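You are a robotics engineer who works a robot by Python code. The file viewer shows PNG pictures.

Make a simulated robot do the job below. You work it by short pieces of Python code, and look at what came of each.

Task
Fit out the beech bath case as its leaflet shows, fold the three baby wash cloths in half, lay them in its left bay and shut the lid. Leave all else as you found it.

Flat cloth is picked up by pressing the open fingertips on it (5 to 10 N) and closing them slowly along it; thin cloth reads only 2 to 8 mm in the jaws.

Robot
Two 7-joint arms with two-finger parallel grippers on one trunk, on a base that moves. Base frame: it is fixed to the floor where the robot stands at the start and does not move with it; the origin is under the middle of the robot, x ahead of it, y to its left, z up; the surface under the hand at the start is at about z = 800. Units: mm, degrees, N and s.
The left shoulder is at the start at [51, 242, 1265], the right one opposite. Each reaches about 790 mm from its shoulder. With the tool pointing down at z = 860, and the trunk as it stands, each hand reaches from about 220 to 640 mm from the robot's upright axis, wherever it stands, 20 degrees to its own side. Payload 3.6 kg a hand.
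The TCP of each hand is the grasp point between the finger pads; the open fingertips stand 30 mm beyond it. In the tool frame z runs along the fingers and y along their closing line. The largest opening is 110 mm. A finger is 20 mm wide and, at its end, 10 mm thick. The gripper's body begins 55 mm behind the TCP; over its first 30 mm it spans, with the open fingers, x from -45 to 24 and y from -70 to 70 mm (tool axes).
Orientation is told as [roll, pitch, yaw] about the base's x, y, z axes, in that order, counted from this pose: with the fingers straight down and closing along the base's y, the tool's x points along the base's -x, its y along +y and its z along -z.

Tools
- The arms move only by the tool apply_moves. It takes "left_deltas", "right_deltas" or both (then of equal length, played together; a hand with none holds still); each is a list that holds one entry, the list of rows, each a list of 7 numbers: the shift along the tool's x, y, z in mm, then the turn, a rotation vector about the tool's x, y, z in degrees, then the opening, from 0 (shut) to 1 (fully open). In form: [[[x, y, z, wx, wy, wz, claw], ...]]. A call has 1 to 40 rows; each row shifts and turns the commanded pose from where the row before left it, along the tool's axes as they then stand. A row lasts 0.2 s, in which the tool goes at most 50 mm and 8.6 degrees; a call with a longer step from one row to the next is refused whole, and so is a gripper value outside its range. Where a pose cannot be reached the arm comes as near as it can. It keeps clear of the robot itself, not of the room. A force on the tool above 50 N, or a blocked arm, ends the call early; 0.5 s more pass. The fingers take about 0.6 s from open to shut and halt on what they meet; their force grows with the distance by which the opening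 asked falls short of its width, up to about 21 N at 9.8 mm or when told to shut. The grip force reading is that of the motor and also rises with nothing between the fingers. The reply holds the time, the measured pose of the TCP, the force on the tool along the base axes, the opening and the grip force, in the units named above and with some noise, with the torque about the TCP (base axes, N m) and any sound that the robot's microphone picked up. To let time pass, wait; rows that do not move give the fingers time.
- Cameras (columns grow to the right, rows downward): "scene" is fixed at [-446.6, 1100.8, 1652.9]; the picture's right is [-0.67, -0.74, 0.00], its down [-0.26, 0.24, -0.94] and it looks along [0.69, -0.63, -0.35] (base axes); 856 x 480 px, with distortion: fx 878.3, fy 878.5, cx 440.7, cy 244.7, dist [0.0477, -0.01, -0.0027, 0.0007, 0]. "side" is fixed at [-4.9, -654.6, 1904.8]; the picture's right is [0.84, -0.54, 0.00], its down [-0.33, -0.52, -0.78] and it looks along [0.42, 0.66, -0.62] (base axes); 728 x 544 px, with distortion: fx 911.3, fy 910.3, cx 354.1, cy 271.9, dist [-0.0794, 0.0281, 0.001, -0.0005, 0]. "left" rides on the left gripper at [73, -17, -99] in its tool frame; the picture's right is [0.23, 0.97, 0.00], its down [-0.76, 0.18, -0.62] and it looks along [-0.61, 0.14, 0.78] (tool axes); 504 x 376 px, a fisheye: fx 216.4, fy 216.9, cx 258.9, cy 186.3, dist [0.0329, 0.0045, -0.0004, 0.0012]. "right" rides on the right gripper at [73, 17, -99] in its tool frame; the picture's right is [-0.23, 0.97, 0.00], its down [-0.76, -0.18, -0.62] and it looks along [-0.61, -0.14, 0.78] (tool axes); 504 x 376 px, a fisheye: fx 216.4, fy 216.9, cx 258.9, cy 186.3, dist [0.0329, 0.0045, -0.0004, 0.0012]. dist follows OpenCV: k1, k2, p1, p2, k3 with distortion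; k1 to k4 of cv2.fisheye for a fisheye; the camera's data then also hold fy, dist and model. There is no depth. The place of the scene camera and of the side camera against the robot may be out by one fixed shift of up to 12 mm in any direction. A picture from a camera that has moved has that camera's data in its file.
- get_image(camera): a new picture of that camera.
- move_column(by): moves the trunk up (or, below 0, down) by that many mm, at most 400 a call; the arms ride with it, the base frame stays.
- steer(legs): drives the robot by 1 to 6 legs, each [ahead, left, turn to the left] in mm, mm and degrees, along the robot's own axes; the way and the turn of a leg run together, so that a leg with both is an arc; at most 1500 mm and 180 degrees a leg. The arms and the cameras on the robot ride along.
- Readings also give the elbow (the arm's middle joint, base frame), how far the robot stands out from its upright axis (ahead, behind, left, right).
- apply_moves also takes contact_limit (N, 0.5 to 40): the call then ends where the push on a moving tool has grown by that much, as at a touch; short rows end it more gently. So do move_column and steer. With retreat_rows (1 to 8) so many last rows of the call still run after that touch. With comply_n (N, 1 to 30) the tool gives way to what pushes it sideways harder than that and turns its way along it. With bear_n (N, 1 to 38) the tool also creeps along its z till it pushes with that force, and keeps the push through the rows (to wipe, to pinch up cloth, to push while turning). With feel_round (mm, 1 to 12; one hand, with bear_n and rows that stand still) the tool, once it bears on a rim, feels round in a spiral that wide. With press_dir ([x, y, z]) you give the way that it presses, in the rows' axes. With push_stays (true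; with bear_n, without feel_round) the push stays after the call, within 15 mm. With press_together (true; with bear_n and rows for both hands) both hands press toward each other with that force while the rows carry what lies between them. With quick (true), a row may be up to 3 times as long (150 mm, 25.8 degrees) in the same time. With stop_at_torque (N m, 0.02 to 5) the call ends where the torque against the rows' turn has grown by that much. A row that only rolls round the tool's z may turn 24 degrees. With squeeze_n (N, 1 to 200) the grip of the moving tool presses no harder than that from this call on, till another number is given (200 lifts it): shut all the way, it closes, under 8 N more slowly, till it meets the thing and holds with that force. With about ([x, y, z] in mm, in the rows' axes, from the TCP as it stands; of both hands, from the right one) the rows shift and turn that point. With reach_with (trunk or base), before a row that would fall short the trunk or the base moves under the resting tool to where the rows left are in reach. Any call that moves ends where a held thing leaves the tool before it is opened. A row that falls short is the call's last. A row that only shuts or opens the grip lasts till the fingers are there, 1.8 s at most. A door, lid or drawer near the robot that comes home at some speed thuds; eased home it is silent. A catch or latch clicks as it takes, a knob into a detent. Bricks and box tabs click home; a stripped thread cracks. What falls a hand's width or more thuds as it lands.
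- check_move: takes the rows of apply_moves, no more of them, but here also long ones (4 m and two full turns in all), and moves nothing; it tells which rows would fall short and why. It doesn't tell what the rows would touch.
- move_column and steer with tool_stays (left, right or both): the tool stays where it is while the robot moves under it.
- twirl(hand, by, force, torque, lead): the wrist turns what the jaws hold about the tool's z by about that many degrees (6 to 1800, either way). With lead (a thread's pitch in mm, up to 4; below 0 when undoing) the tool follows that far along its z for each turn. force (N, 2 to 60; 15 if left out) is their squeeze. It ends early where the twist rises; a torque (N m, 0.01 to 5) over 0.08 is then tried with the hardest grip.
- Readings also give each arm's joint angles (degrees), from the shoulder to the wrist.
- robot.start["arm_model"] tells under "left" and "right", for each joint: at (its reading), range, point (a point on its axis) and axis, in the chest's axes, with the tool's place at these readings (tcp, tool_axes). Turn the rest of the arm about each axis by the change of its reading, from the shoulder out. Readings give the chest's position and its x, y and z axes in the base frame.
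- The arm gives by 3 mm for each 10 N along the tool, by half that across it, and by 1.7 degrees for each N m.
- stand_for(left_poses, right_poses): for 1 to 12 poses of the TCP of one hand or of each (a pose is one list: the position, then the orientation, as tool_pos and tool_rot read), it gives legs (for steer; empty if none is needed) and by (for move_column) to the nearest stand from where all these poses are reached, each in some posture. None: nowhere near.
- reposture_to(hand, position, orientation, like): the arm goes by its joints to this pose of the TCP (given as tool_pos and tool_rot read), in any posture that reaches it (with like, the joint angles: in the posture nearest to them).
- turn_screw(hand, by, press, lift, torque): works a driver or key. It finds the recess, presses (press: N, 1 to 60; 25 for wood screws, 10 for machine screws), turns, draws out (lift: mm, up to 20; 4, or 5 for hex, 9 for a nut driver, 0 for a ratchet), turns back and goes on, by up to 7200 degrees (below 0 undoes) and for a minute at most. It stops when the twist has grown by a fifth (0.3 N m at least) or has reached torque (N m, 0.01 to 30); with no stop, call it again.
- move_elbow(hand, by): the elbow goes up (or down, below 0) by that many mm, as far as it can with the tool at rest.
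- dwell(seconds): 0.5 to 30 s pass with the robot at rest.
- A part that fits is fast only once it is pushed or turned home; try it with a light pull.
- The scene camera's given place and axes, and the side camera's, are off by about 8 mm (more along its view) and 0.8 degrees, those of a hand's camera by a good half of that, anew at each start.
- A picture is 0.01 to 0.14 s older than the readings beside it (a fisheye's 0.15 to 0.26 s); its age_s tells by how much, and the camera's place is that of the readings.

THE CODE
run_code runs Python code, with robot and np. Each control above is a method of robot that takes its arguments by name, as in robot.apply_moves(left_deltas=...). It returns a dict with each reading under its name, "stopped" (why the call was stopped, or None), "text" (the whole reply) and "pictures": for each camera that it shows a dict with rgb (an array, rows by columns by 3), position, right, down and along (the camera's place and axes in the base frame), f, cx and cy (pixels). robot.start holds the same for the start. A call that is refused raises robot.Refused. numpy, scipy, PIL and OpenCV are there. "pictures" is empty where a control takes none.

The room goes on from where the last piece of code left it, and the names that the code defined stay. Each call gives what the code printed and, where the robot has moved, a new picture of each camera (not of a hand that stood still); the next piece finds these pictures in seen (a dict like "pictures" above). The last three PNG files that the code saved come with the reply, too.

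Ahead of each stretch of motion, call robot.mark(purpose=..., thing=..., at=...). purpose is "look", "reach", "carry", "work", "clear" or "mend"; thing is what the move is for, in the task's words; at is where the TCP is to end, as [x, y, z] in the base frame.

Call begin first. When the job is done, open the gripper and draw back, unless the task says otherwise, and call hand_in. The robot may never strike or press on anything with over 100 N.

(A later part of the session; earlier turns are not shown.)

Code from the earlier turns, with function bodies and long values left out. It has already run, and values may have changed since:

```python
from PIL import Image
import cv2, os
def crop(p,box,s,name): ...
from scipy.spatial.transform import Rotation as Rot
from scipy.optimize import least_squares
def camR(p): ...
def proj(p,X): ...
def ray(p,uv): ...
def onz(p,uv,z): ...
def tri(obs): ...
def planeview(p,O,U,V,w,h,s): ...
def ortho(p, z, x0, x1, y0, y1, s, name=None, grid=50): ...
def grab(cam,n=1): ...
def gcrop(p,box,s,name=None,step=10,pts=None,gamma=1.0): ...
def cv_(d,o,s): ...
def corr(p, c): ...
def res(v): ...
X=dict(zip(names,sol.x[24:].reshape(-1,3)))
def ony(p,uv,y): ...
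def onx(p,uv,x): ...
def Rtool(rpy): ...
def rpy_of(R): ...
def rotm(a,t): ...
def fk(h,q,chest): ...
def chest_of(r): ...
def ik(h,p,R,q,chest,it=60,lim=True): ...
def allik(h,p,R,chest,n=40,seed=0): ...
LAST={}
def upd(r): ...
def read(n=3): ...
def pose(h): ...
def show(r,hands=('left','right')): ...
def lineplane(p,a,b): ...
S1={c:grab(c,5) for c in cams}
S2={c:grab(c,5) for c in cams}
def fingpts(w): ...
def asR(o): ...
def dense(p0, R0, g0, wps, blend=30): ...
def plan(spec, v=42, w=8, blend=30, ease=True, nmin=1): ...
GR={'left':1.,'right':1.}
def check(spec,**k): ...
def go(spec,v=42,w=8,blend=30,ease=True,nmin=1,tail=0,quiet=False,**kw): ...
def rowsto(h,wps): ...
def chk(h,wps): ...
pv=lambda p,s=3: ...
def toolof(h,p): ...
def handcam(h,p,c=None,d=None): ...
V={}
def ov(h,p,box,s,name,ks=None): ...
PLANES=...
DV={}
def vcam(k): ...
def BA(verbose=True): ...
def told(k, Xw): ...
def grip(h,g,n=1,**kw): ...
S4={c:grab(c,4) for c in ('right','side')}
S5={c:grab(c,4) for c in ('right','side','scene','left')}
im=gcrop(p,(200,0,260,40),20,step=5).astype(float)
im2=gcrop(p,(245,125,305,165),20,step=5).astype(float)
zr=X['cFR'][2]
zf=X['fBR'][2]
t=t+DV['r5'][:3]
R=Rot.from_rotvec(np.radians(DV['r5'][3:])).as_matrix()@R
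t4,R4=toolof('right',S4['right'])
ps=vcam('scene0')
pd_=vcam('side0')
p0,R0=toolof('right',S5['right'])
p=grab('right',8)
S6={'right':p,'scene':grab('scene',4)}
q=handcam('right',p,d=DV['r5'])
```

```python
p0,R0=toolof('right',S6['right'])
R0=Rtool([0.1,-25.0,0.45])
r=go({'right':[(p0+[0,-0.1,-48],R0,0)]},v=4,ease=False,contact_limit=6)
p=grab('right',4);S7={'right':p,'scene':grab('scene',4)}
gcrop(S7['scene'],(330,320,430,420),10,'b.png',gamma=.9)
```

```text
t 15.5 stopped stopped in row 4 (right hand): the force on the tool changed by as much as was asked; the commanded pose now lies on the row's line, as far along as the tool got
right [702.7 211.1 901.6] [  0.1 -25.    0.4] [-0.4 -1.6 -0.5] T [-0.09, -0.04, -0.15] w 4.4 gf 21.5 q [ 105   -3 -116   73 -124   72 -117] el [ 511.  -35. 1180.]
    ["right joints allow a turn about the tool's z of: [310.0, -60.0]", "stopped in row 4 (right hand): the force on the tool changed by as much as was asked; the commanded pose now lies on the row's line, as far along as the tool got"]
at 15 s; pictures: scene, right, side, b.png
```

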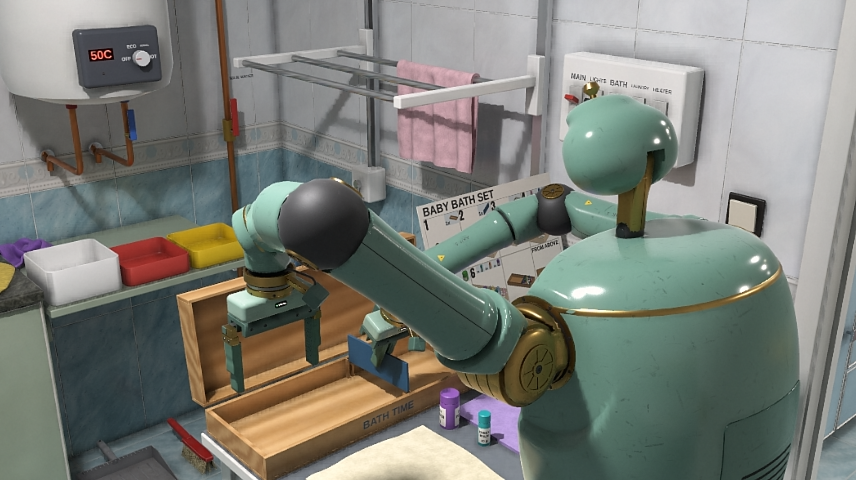

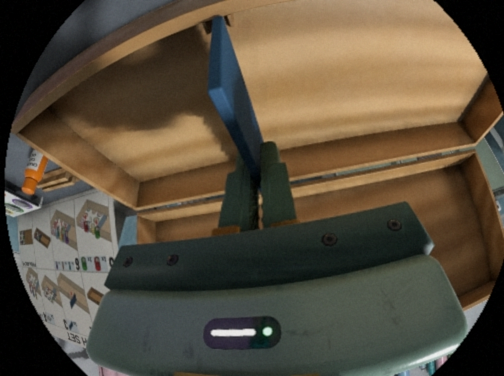

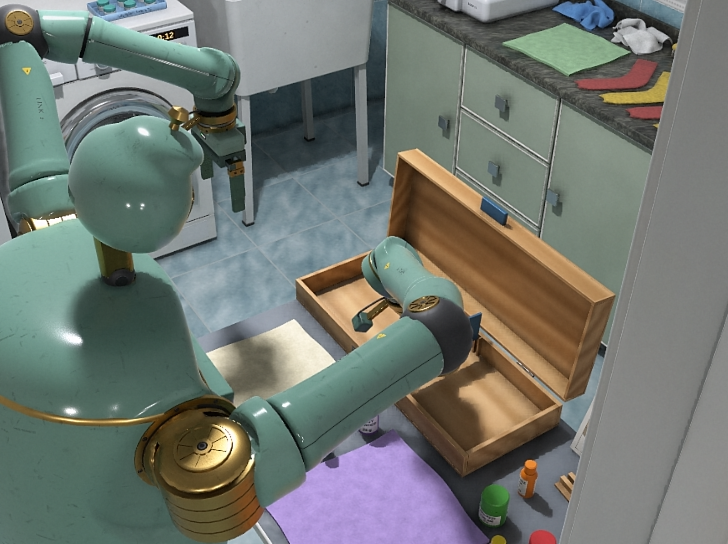

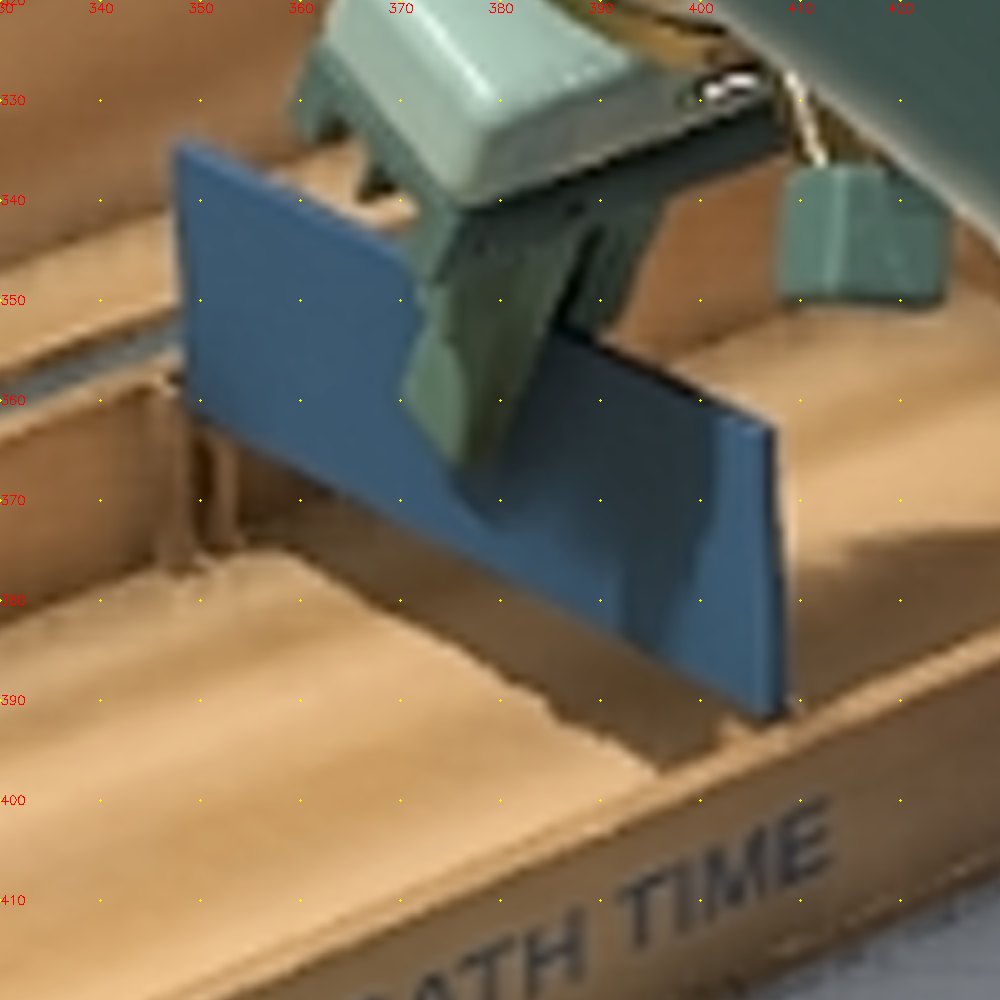

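```python
p=grab('right',10);S7['right']=p
q=handcam('right',p,d=DV['r5'])
im=ortho(q,843.6,615,675,185,235,18,None,grid=5);Image.fromarray((255*(im/255.)**.7).astype(np.uint8)).save('a.png')
Image.fromarray(np.hstack([gcrop(S6['right'],(195,0,275,190),7,gamma=.7),gcrop(p,(195,0,275,190),7,gamma=.7)])).save('b.png')
gcrop(grab('side',6),(450,300,510,370),14,'c.png',gamma=.8)
print(toolof('right',p)[0],q['position'])
```

```text
[702.6 211.4 901.4] [591.1 224.9 958.6]
at 15 s; pictures: a.png, b.png, c.png
```

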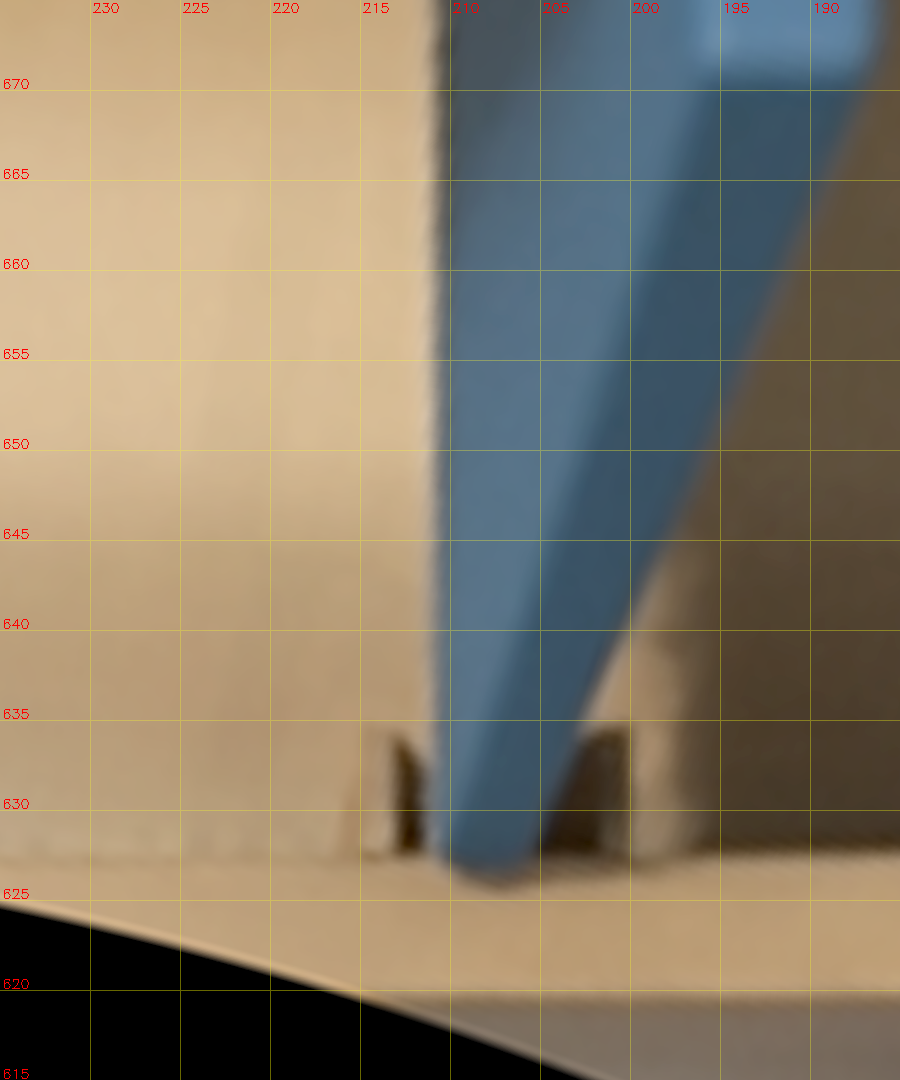

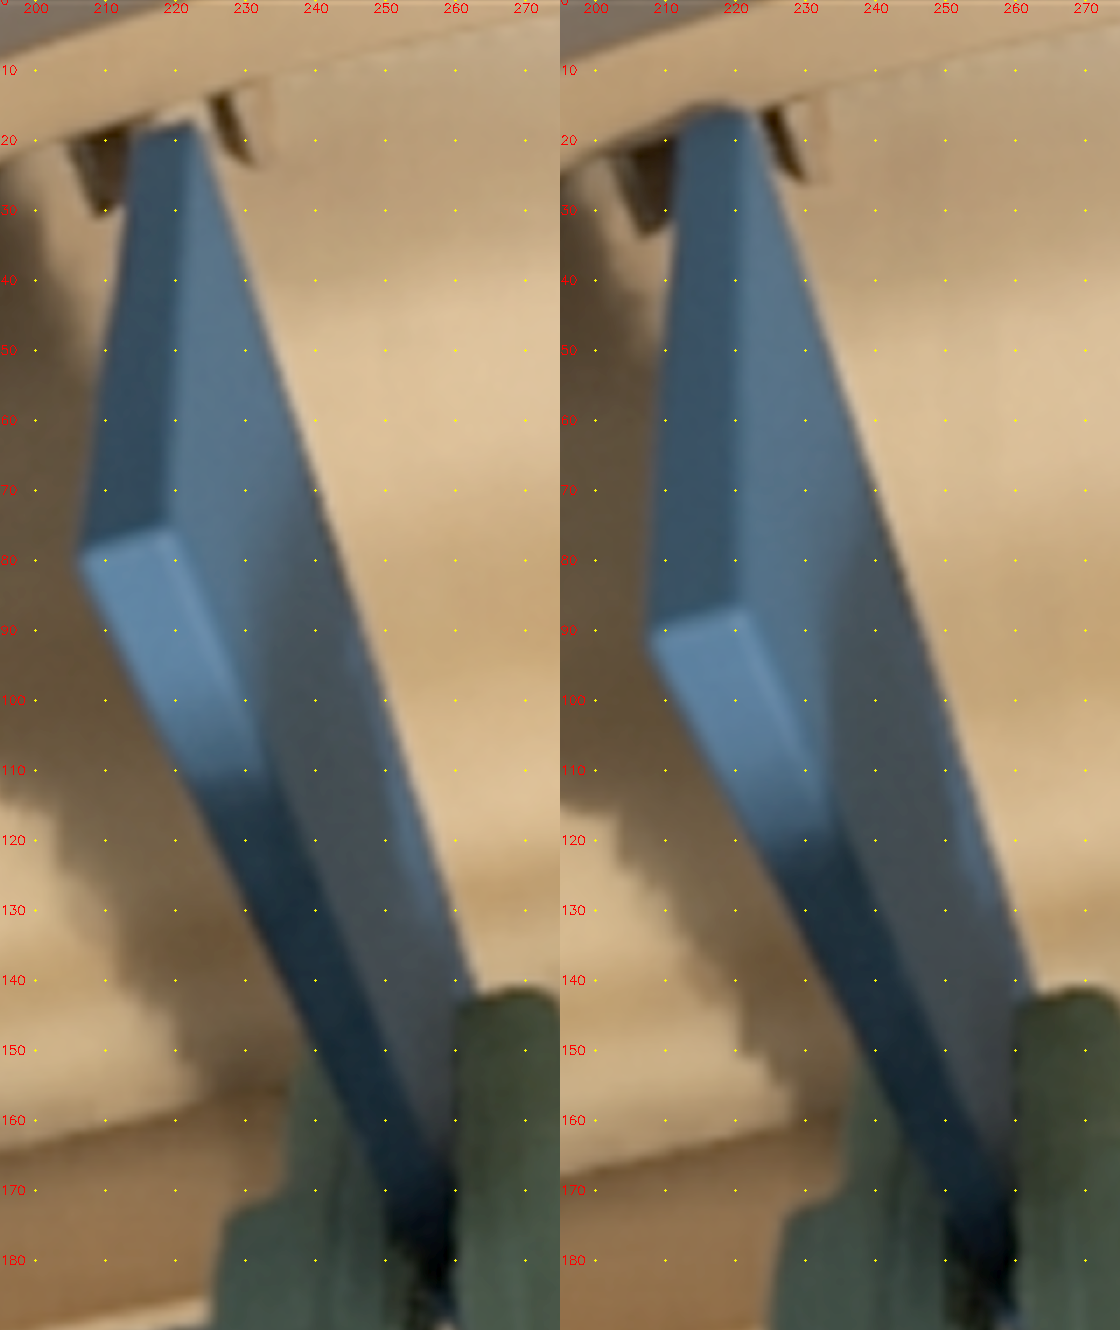

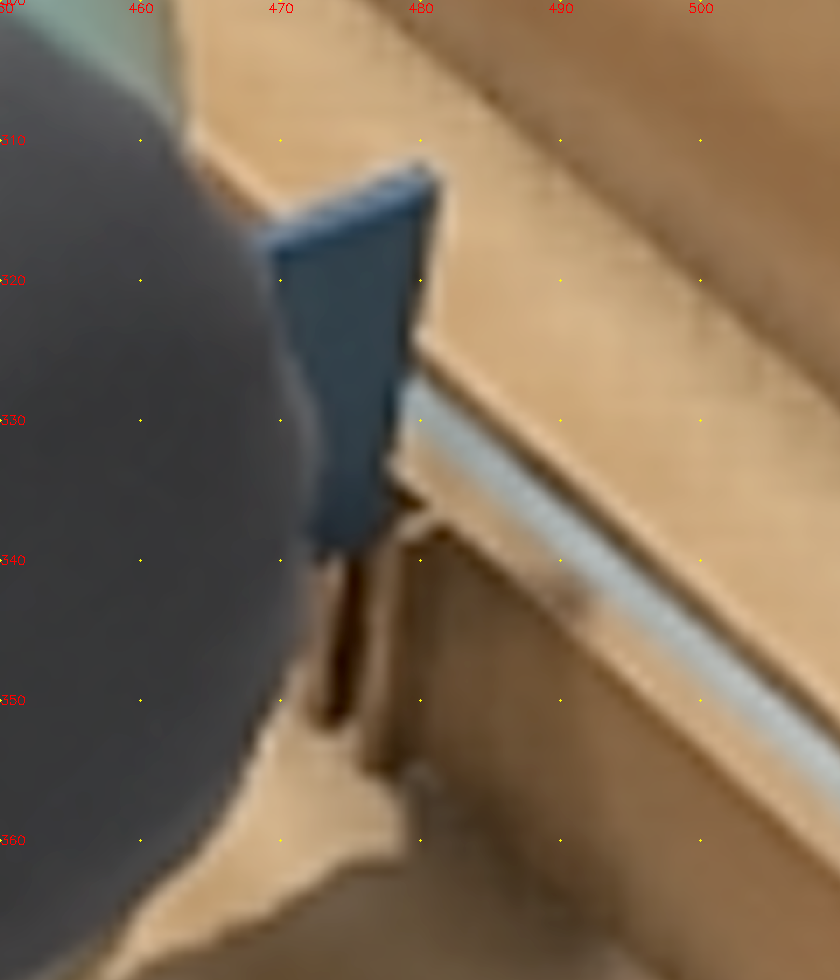

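```python
def about(p,R,c,rv):
    M=Rot.from_rotvec(np.radians(rv)).as_matrix();c=np.array(c,float);return c+M@(p-c),M@R
def mean_pose(h,n=6):
    t,R=toolof(h,grab(h,n));LAST[h+'_tool_pos']=t;LAST[h+'_tool_rot']=rpy_of(R);return t,R
p0,R0=mean_pose('right')
p1,R1=about(p0,R0,[629,210.5,843.9],[0,-2.2,-0.25])
robot.mark(purpose='mend',thing='divider',at=list(p1+[2.3,0,0.4]))
r=go({'right':[(p1+[2.3,0,0.4],R1,0)]},v=2,ease=False,nmin=2,tail=2)
p=grab('right',10);S8={'right':p,'scene':grab('scene',4)}
q=handcam('right',p,d=DV['r5'])
im=ortho(q,843.6,615,675,185,235,18,None,grid=5);Image.fromarray((255*(im/255.)**.7).astype(np.uint8)).save('a.png')
gcrop(S8['scene'],(330,320,430,420),10,'b.png',gamma=.9)
print(p1+[2.3,0,0.4],rpy_of(R1))
```

```text
t 16.3 stopped None
right [702.1 211.2 904.6] [  0.1 -27.3   0.3] [-0.5 -0.1 -0.5] T [0.01, -0.07, 0.01] w 4.4 gf 21.0 q [ 106   -2 -116   75 -126   72 -114] el [ 511.  -37. 1184.]
    ["right joints allow a turn about the tool's z of: [310.0, -60.0]"]
[702.6 211.1 904.6] [ -0.1 -27.2   0.4]
at 16 s; pictures: scene, side, a.png, b.png
```

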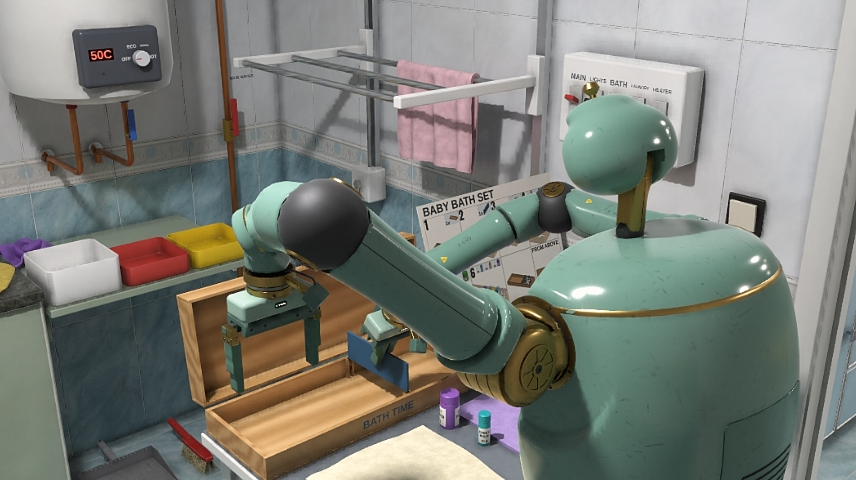

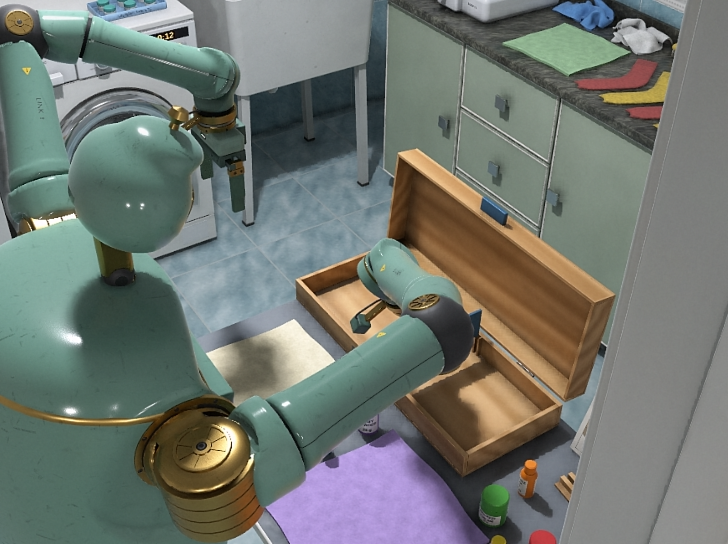

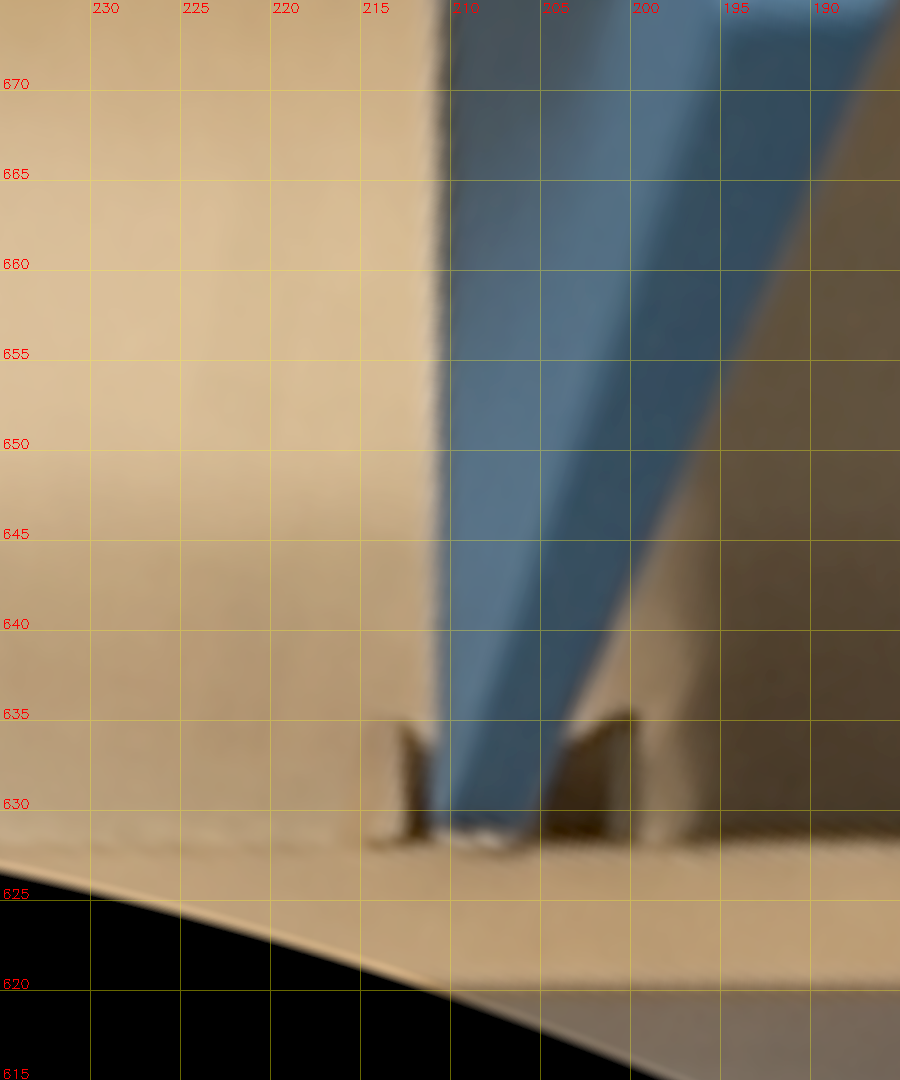

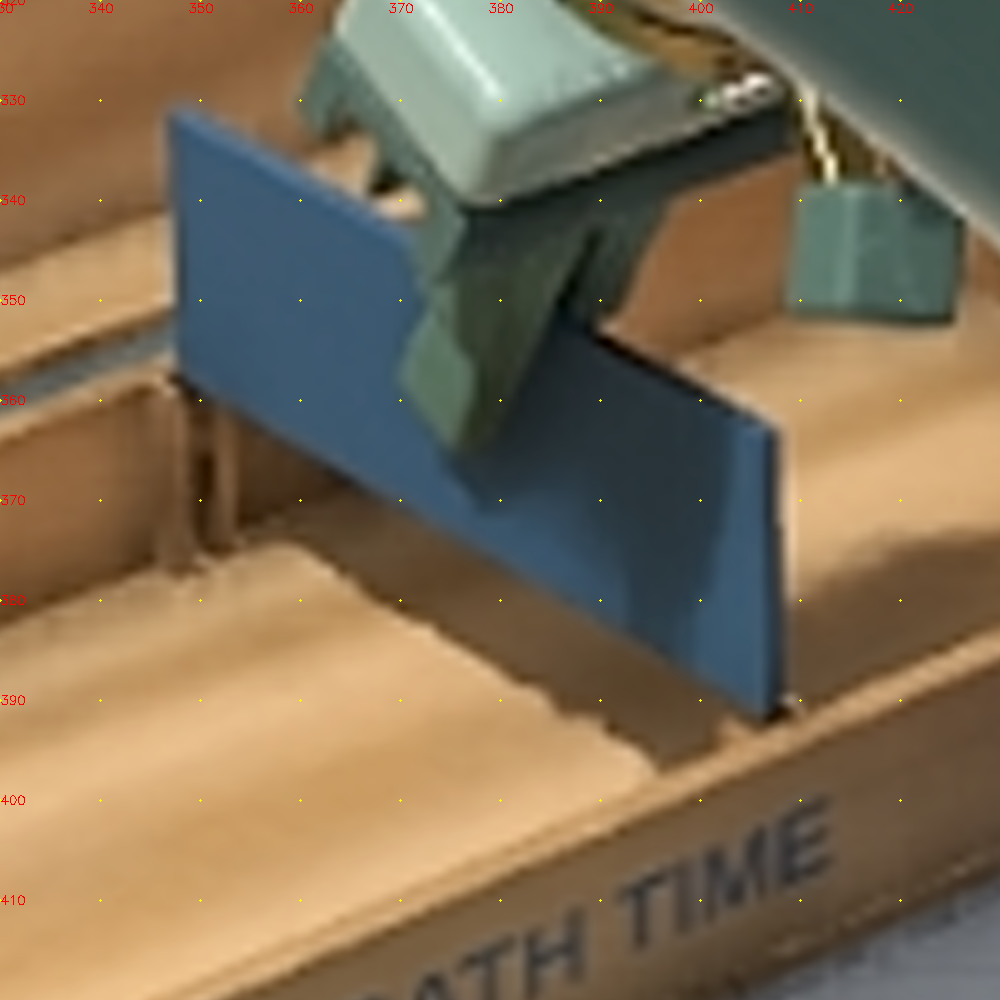

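```python
p0,R0=mean_pose('right')
pa=p0+[1.3,-0.5,-0.3]
p1,R1=about(pa,R0,[812,210.5,840],[0,-1.2,0])
print(p0,pa,p1)
robot.mark(purpose='carry',thing='divider',at=list(p1+[0,0,-38]))
r=go({'right':[(pa,R0,0),(p1+[0,0,-1],R1,0),(p1+[0,0,-42],R1,0)]},v=[.8,2,4],blend=0,ease=False,contact_limit=7)
p=grab('right',4);S9={'right':p,'scene':grab('scene',4)}
gcrop(S9['scene'],(330,320,430,420),10,'b.png',gamma=.9)
```

```text
[702.1 211.5 904.2] [703.4 211.  903.9] [702.1 211.  901.7]
t 19.5 stopped None
right [702.9 210.7 861.1] [  0.2 -28.1   0.2] [ 0.9 -0.4  2.7] T [-0.01, 0.12, 0.0] w 4.4 gf 21.0 q [ 100   -4 -119   72 -130   68 -110] el [ 510.  -30. 1155.]
    ["right joints allow a turn about the tool's z of: [300.0, -70.0]"]
at 20 s; pictures: scene, right, side, b.png
```

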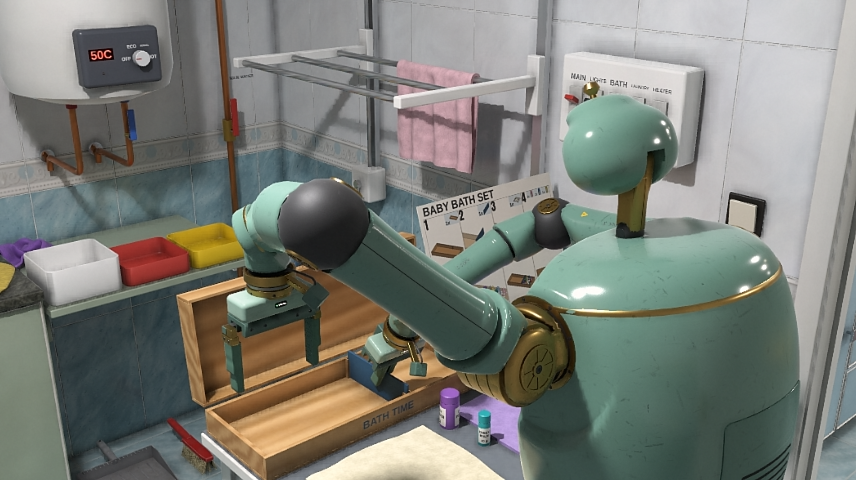

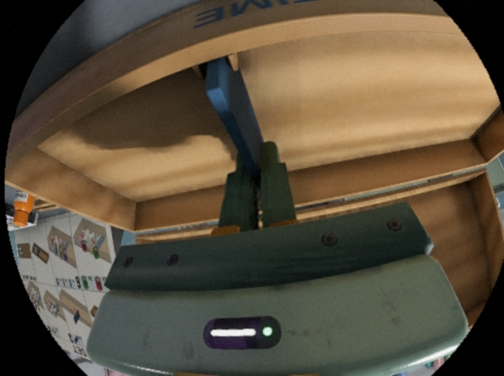

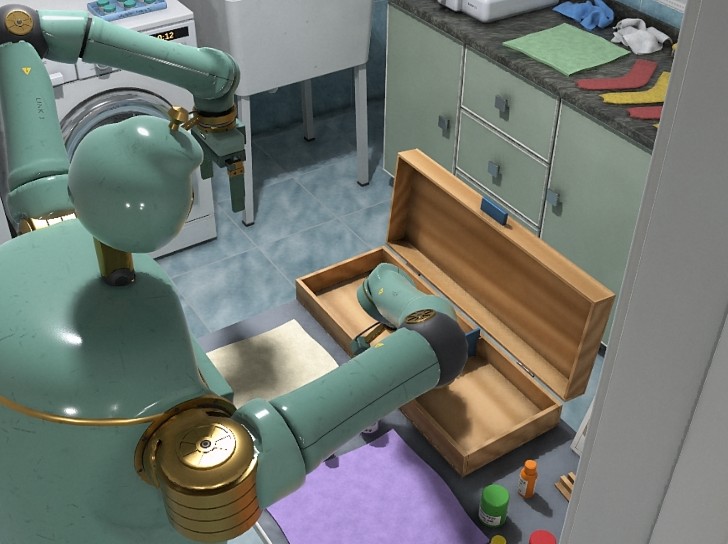

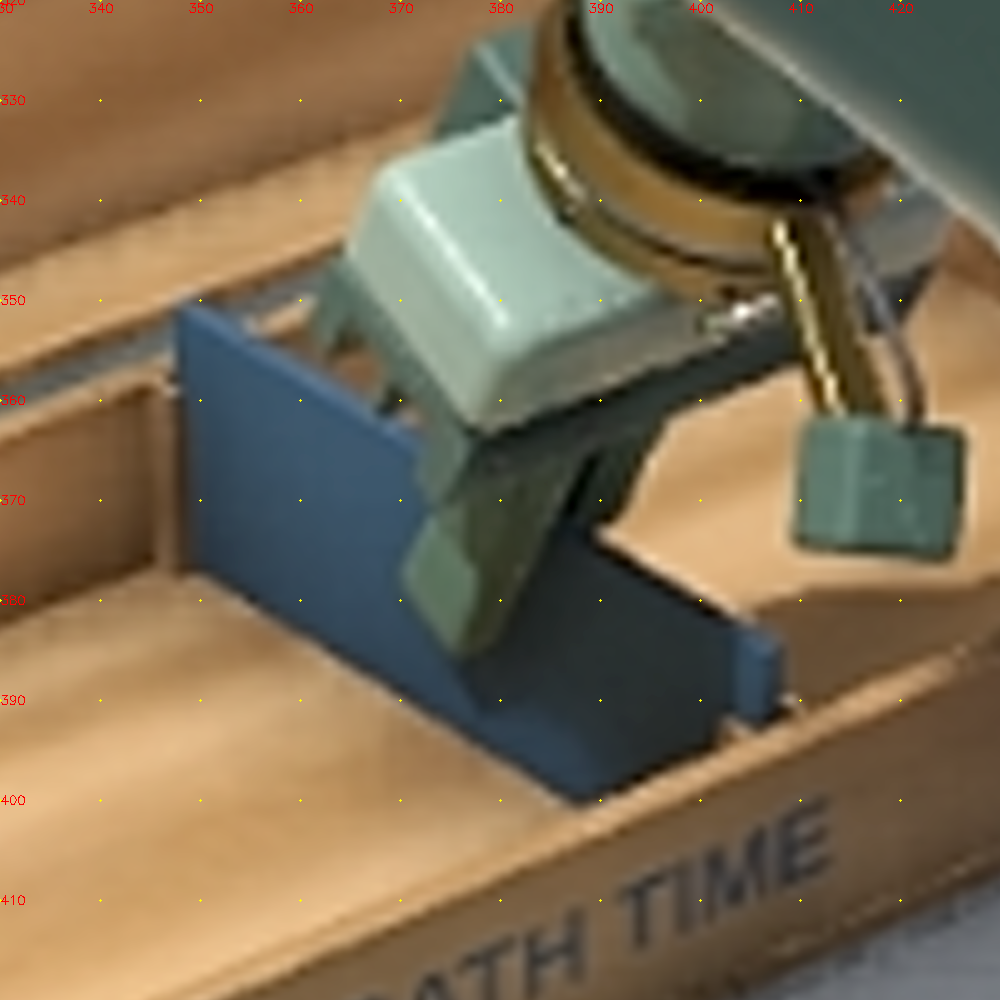

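```python
p0,R0=mean_pose('right',3)
robot.mark(purpose='work',thing='divider',at=list(p0+[0,0,-2]))
r=go({'right':[(p0+[0,0,-2.5],R0,0)]},v=1.3,ease=False,tail=2)
```

```text
t 20.4 stopped None
right [702.7 210.7 861. ] [  0.1 -28.3   0.3] [1.3 0.  8.3] T [0.0, 0.1, 0.0] w 4.4 gf 20.8 q [ 100   -4 -119   72 -130   68 -110] el [ 510.  -30. 1155.]
    ["right joints allow a turn about the tool's z of: [300.0, -70.0]"]
at 20 s; pictures: scene, side
```

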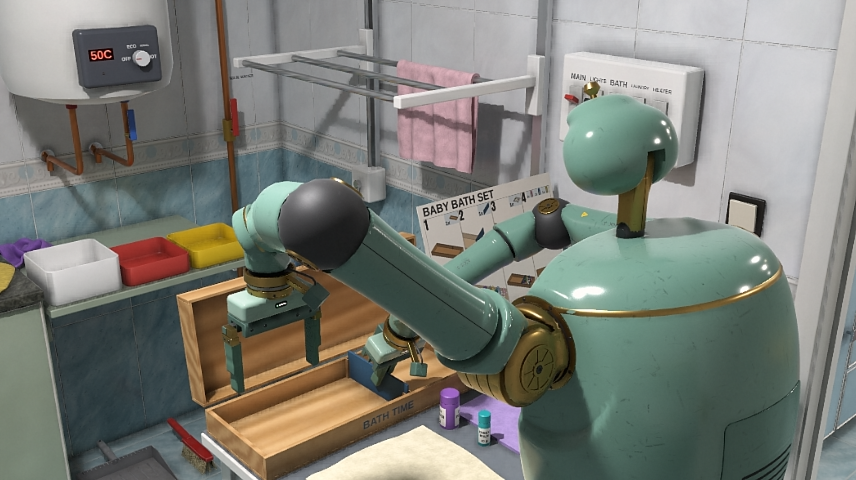

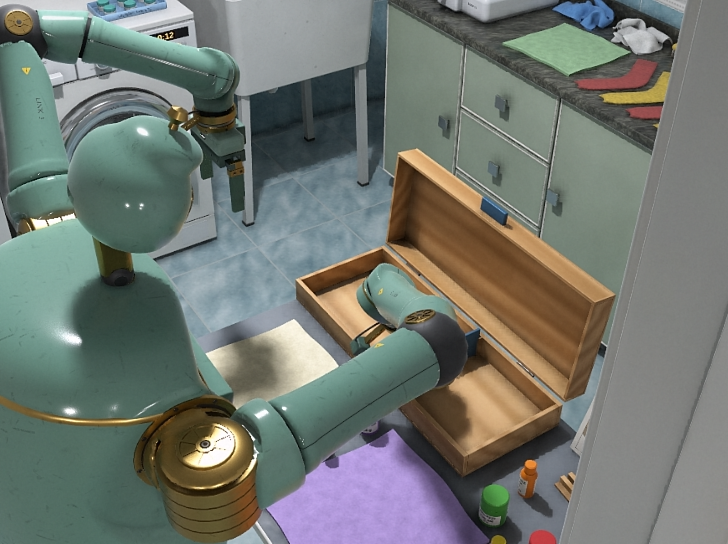

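```python
robot.mark(purpose='clear',thing='divider',at=[698,210,915])
r=grip('right',.2)
robot.mark(purpose='reach',thing='bottle rack',at=[691,-325,853])
spec={'right':[([698,210,925],[0,-27,0],.28),([680,-80,945],[0,-25,-52],.33),([691,-308,900],[0,-25,-89.6],.35)]}
check(spec,blend=[30,120])
r=go(spec,v=[32,45,42],blend=[30,120])
S10={c:grab(c,6) for c in ('right','scene','side')}
gcrop(S10['right'],(60,0,460,250),3.8,'a.png',gamma=.9)
gcrop(S10['side'],(370,280,580,490),6,'b.png',gamma=.9)
```

```text
t 21.9 stopped None
right [703.3 211.1 861.5] [ -0.1 -28.3   0.4] [-0.4 -0.2  0. ] T [0.02, -0.05, 0.02] w 22.3 gf 0.0 q [ 101   -4 -119   72 -130   68 -110] el [ 510.  -29. 1155.]
    ["right joints allow a turn about the tool's z of: [300.0, -70.0]"]
15 rows: every row is in reach
  model right end q [ 111.   46. -129.   72. -122.   88.  -88.] elbow [ 432. -285. 1190.] max err 0.0
t 25.2 stopped None
right [ 689.6 -308.8  895. ] [ -0.3 -24.8 -89.9] [0.5 0.1 2.1] T [0.11, 0.07, -0.03] w 37.3 gf 0.2 q [ 108   47 -125   72 -125   90  -89] el [ 430. -289. 1181.]
    ["right joints allow a turn about the tool's z of: [280.0, -80.0]"]
at 25 s; pictures: scene, right, side, a.png, b.png
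```

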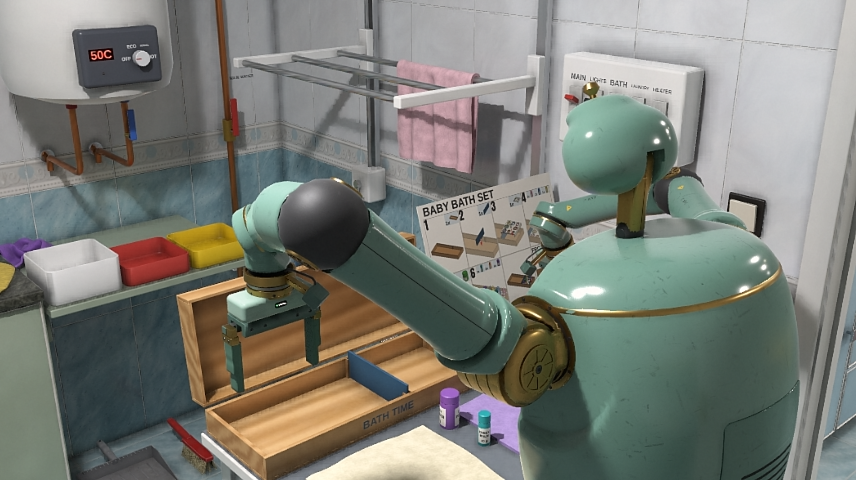

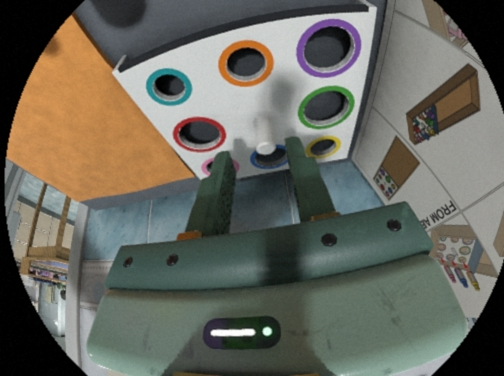

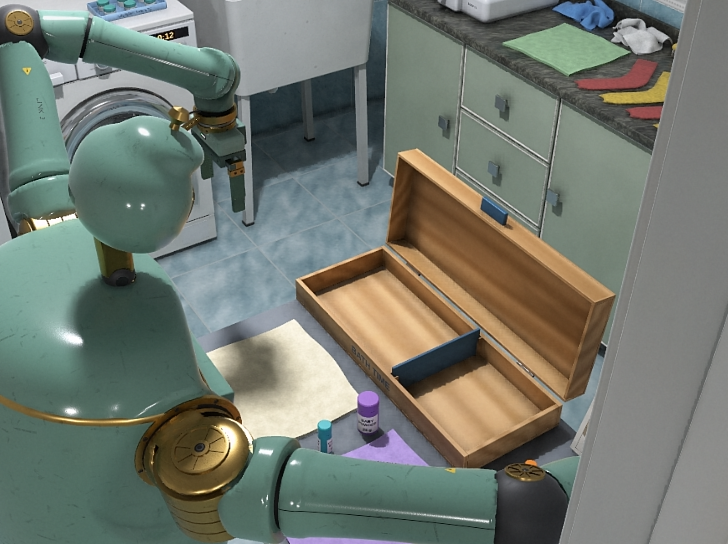

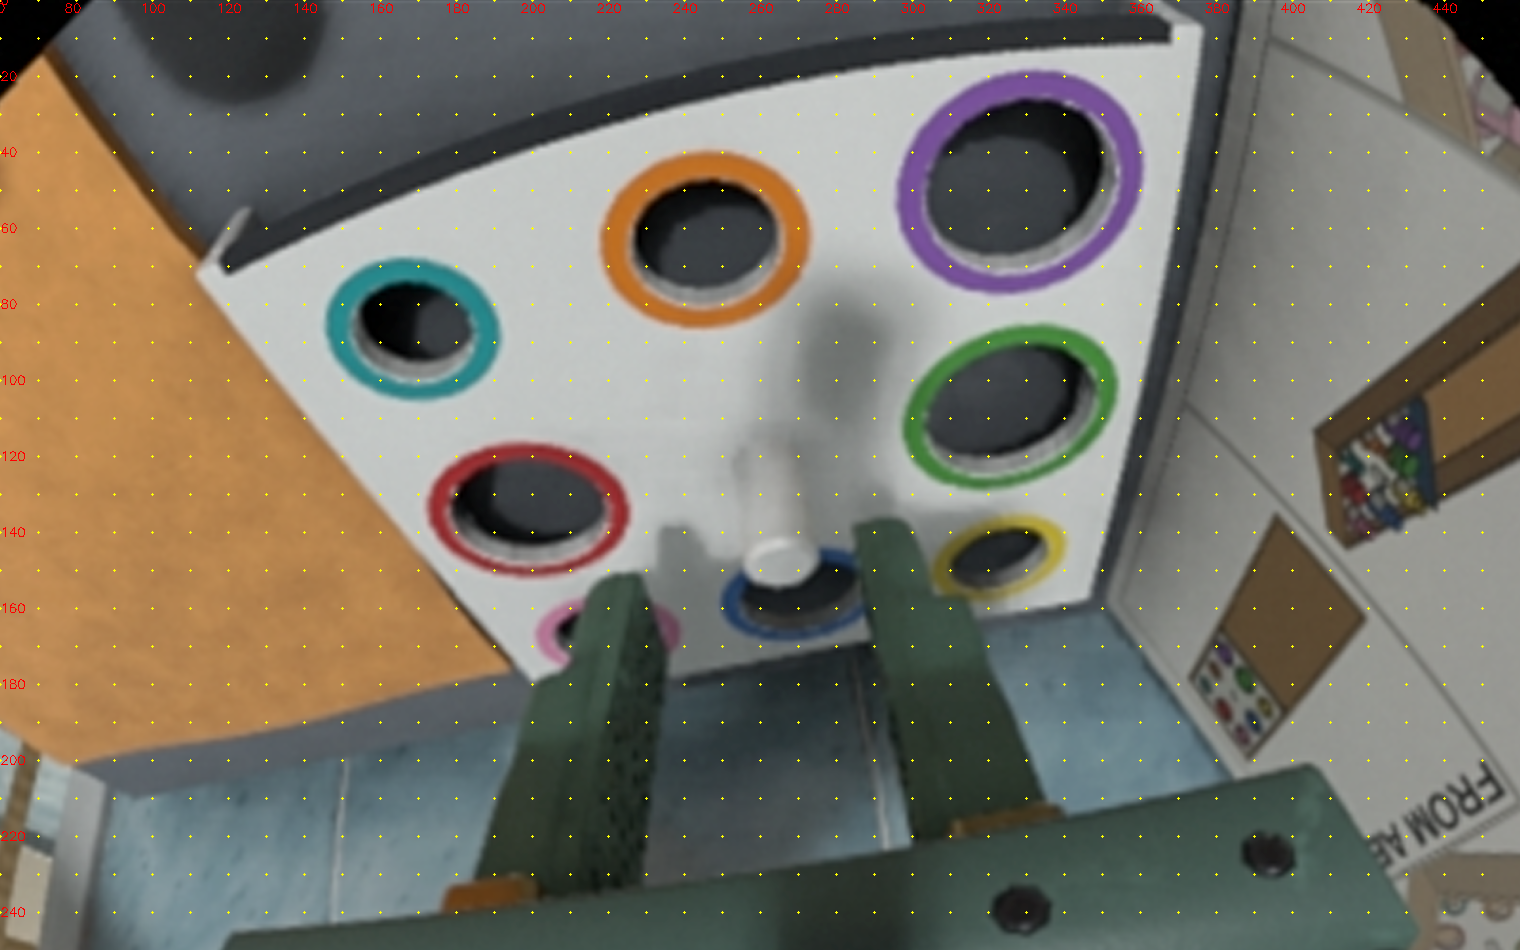

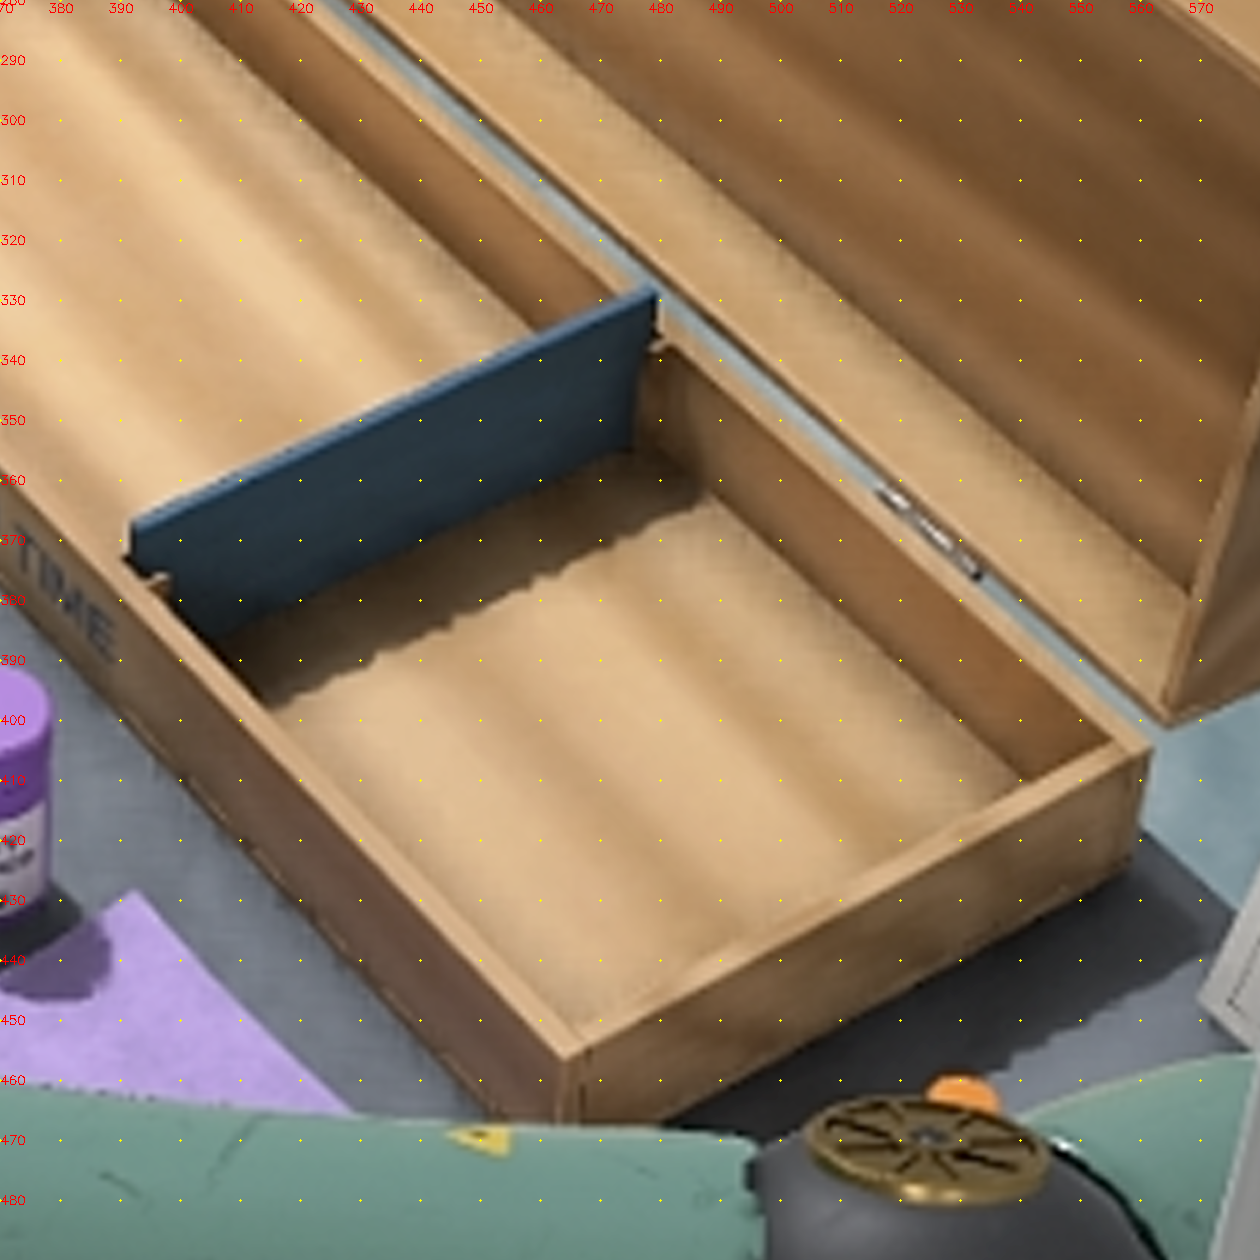

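```python
CMD={}
def sync(h,n=4): CMD[h]=mean_pose(h,n);return CMD[h]
def pose(h): return CMD[h][0].copy(),CMD[h][1].copy()
def meas(h): return np.array(LAST[h+'_tool_pos'],float),Rtool(LAST[h+'_tool_rot'])
def go(spec,v=42,w=8,blend=30,ease=True,nmin=1,tail=0,quiet=False,**kw):
    rows,tr=plan(spec,v=v,w=w,blend=blend,ease=ease,nmin=nmin)
    for h in rows: rows[h]+= [[0,0,0,0,0,0,rows[h][-1][6]]]*tail
    n=len(next(iter(rows.values())))
    for i in range(0,n,40):
        r=upd(robot.apply_moves(**{h+'_deltas':[x[i:i+40]] for h,x in rows.items()},**kw))
        if r['stopped']: break
    for h in rows:
        GR[h]=rows[h][-1][6]
        CMD[h]=meas(h) if (r['stopped'] or 'bear_n' in kw or 'comply_n' in kw) else (tr[h][0][-1],tr[h][1][-1])
    if not quiet: show(r,tuple(rows))
    return r
def show(r,hands=('left','right')):
    print('t',r.get('t'),'stopped',r.get('stopped'))
    for h in hands:
        print(h,*[np.round(r[h+k],1) for k in('_tool_pos','_tool_rot','_ft_force')],'T',np.round(r[h+'_wrist_torque'],2).tolist(),'w',r[h+'_grip_width'],'gf',r[h+'_grasp_force'],'q',np.round(r[h+'_joint angles']).astype(int),'el',np.round(r[h+'_elbow']))
    known=('t:','left_','right_','trunk travel','robot x','stands out','chest ','right joints allow','left joints allow','stopped in')
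    ex=[l for l in r.get('text','').split('\n') if l and not l.startswith(known)]
    if ex: print('   ',ex)
sync('right');sync('left')
from scipy.ndimage import map_coordinates
def samp(p,Xs):
    uv=proj(p,Xs);return np.stack([map_coordinates(p['rgb'][...,c].astype(float),[uv[...,1],uv[...,0]],order=1,mode='nearest') for c in range(3)],-1)
def ringfit(p,c,z,r0,dr=3.5,it=3,show_=False):
    # outer edge of a coloured ring on the white plate: strongest step toward white
    c=np.array(c[:2],float)
    for k in range(it):
        a=np.linspace(0,2*np.pi,60,endpoint=False);rr=np.arange(r0-dr,r0+dr,.1)
        Xs=np.stack([c[0]+np.cos(a)[:,None]*rr,c[1]+np.sin(a)[:,None]*rr,np.full((60,len(rr)),z)],-1)
        s=samp(p,Xs);mn=s.min(-1);g=np.gradient(cv2.GaussianBlur(mn,(0,0),sigmaX=3,sigmaY=.01),axis=1)
        i=g.argmax(1);out=s[np.arange(60),np.minimum(i+15,len(rr)-1)]
        ok=(i>2)&(i<len(rr)-3)&(g.max(1)>.35*np.percentile(g.max(1),80))&(out.min(-1)>.75*out.max(-1))
        pts=Xs[np.arange(60),i][ok][:,:2]
        if len(pts)<10: return None
        sol=least_squares(lambda v:np.hypot(*(pts-v[:2]).T)-v[2],[*c,r0],loss='cauchy',f_scale=.25)
        c=sol.x[:2];r0=sol.x[2];dr=2.5
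    return np.r_[c,r0,np.median(np.abs(sol.fun)),len(pts)]
q=handcam('right',S10['right'])
ortho(q,819.6,585,795,-435,-225,6,'a.png',grid=10)
RR=dict(teal=17.5,orange=19,purple=23,red=24,green=25.5,pink=20.5,blue=22,yellow=19)
for k in RR: print(k,np.round(ringfit(q,X['h'+k],819.6,RR[k],dr=4.5),2).tolist())
```

```text
teal [635.46, -279.65, 17.3, 0.1, 60.0]
orange [694.01, -274.97, 14.3, 0.38, 45.0]
purple [748.78, -276.04, 18.39, 0.31, 52.0]
red [634.38, -338.25, 24.66, 0.11, 60.0]
green [748.49, -332.52, 19.79, 0.26, 48.0]
pink [633.19, -397.46, 21.84, 0.2, 40.0]
blue [691.73, -389.28, 16.74, 0.34, 37.0]
yellow [750.45, -397.07, 20.17, 0.19, 46.0]
at 25 s; pictures: a.png
```

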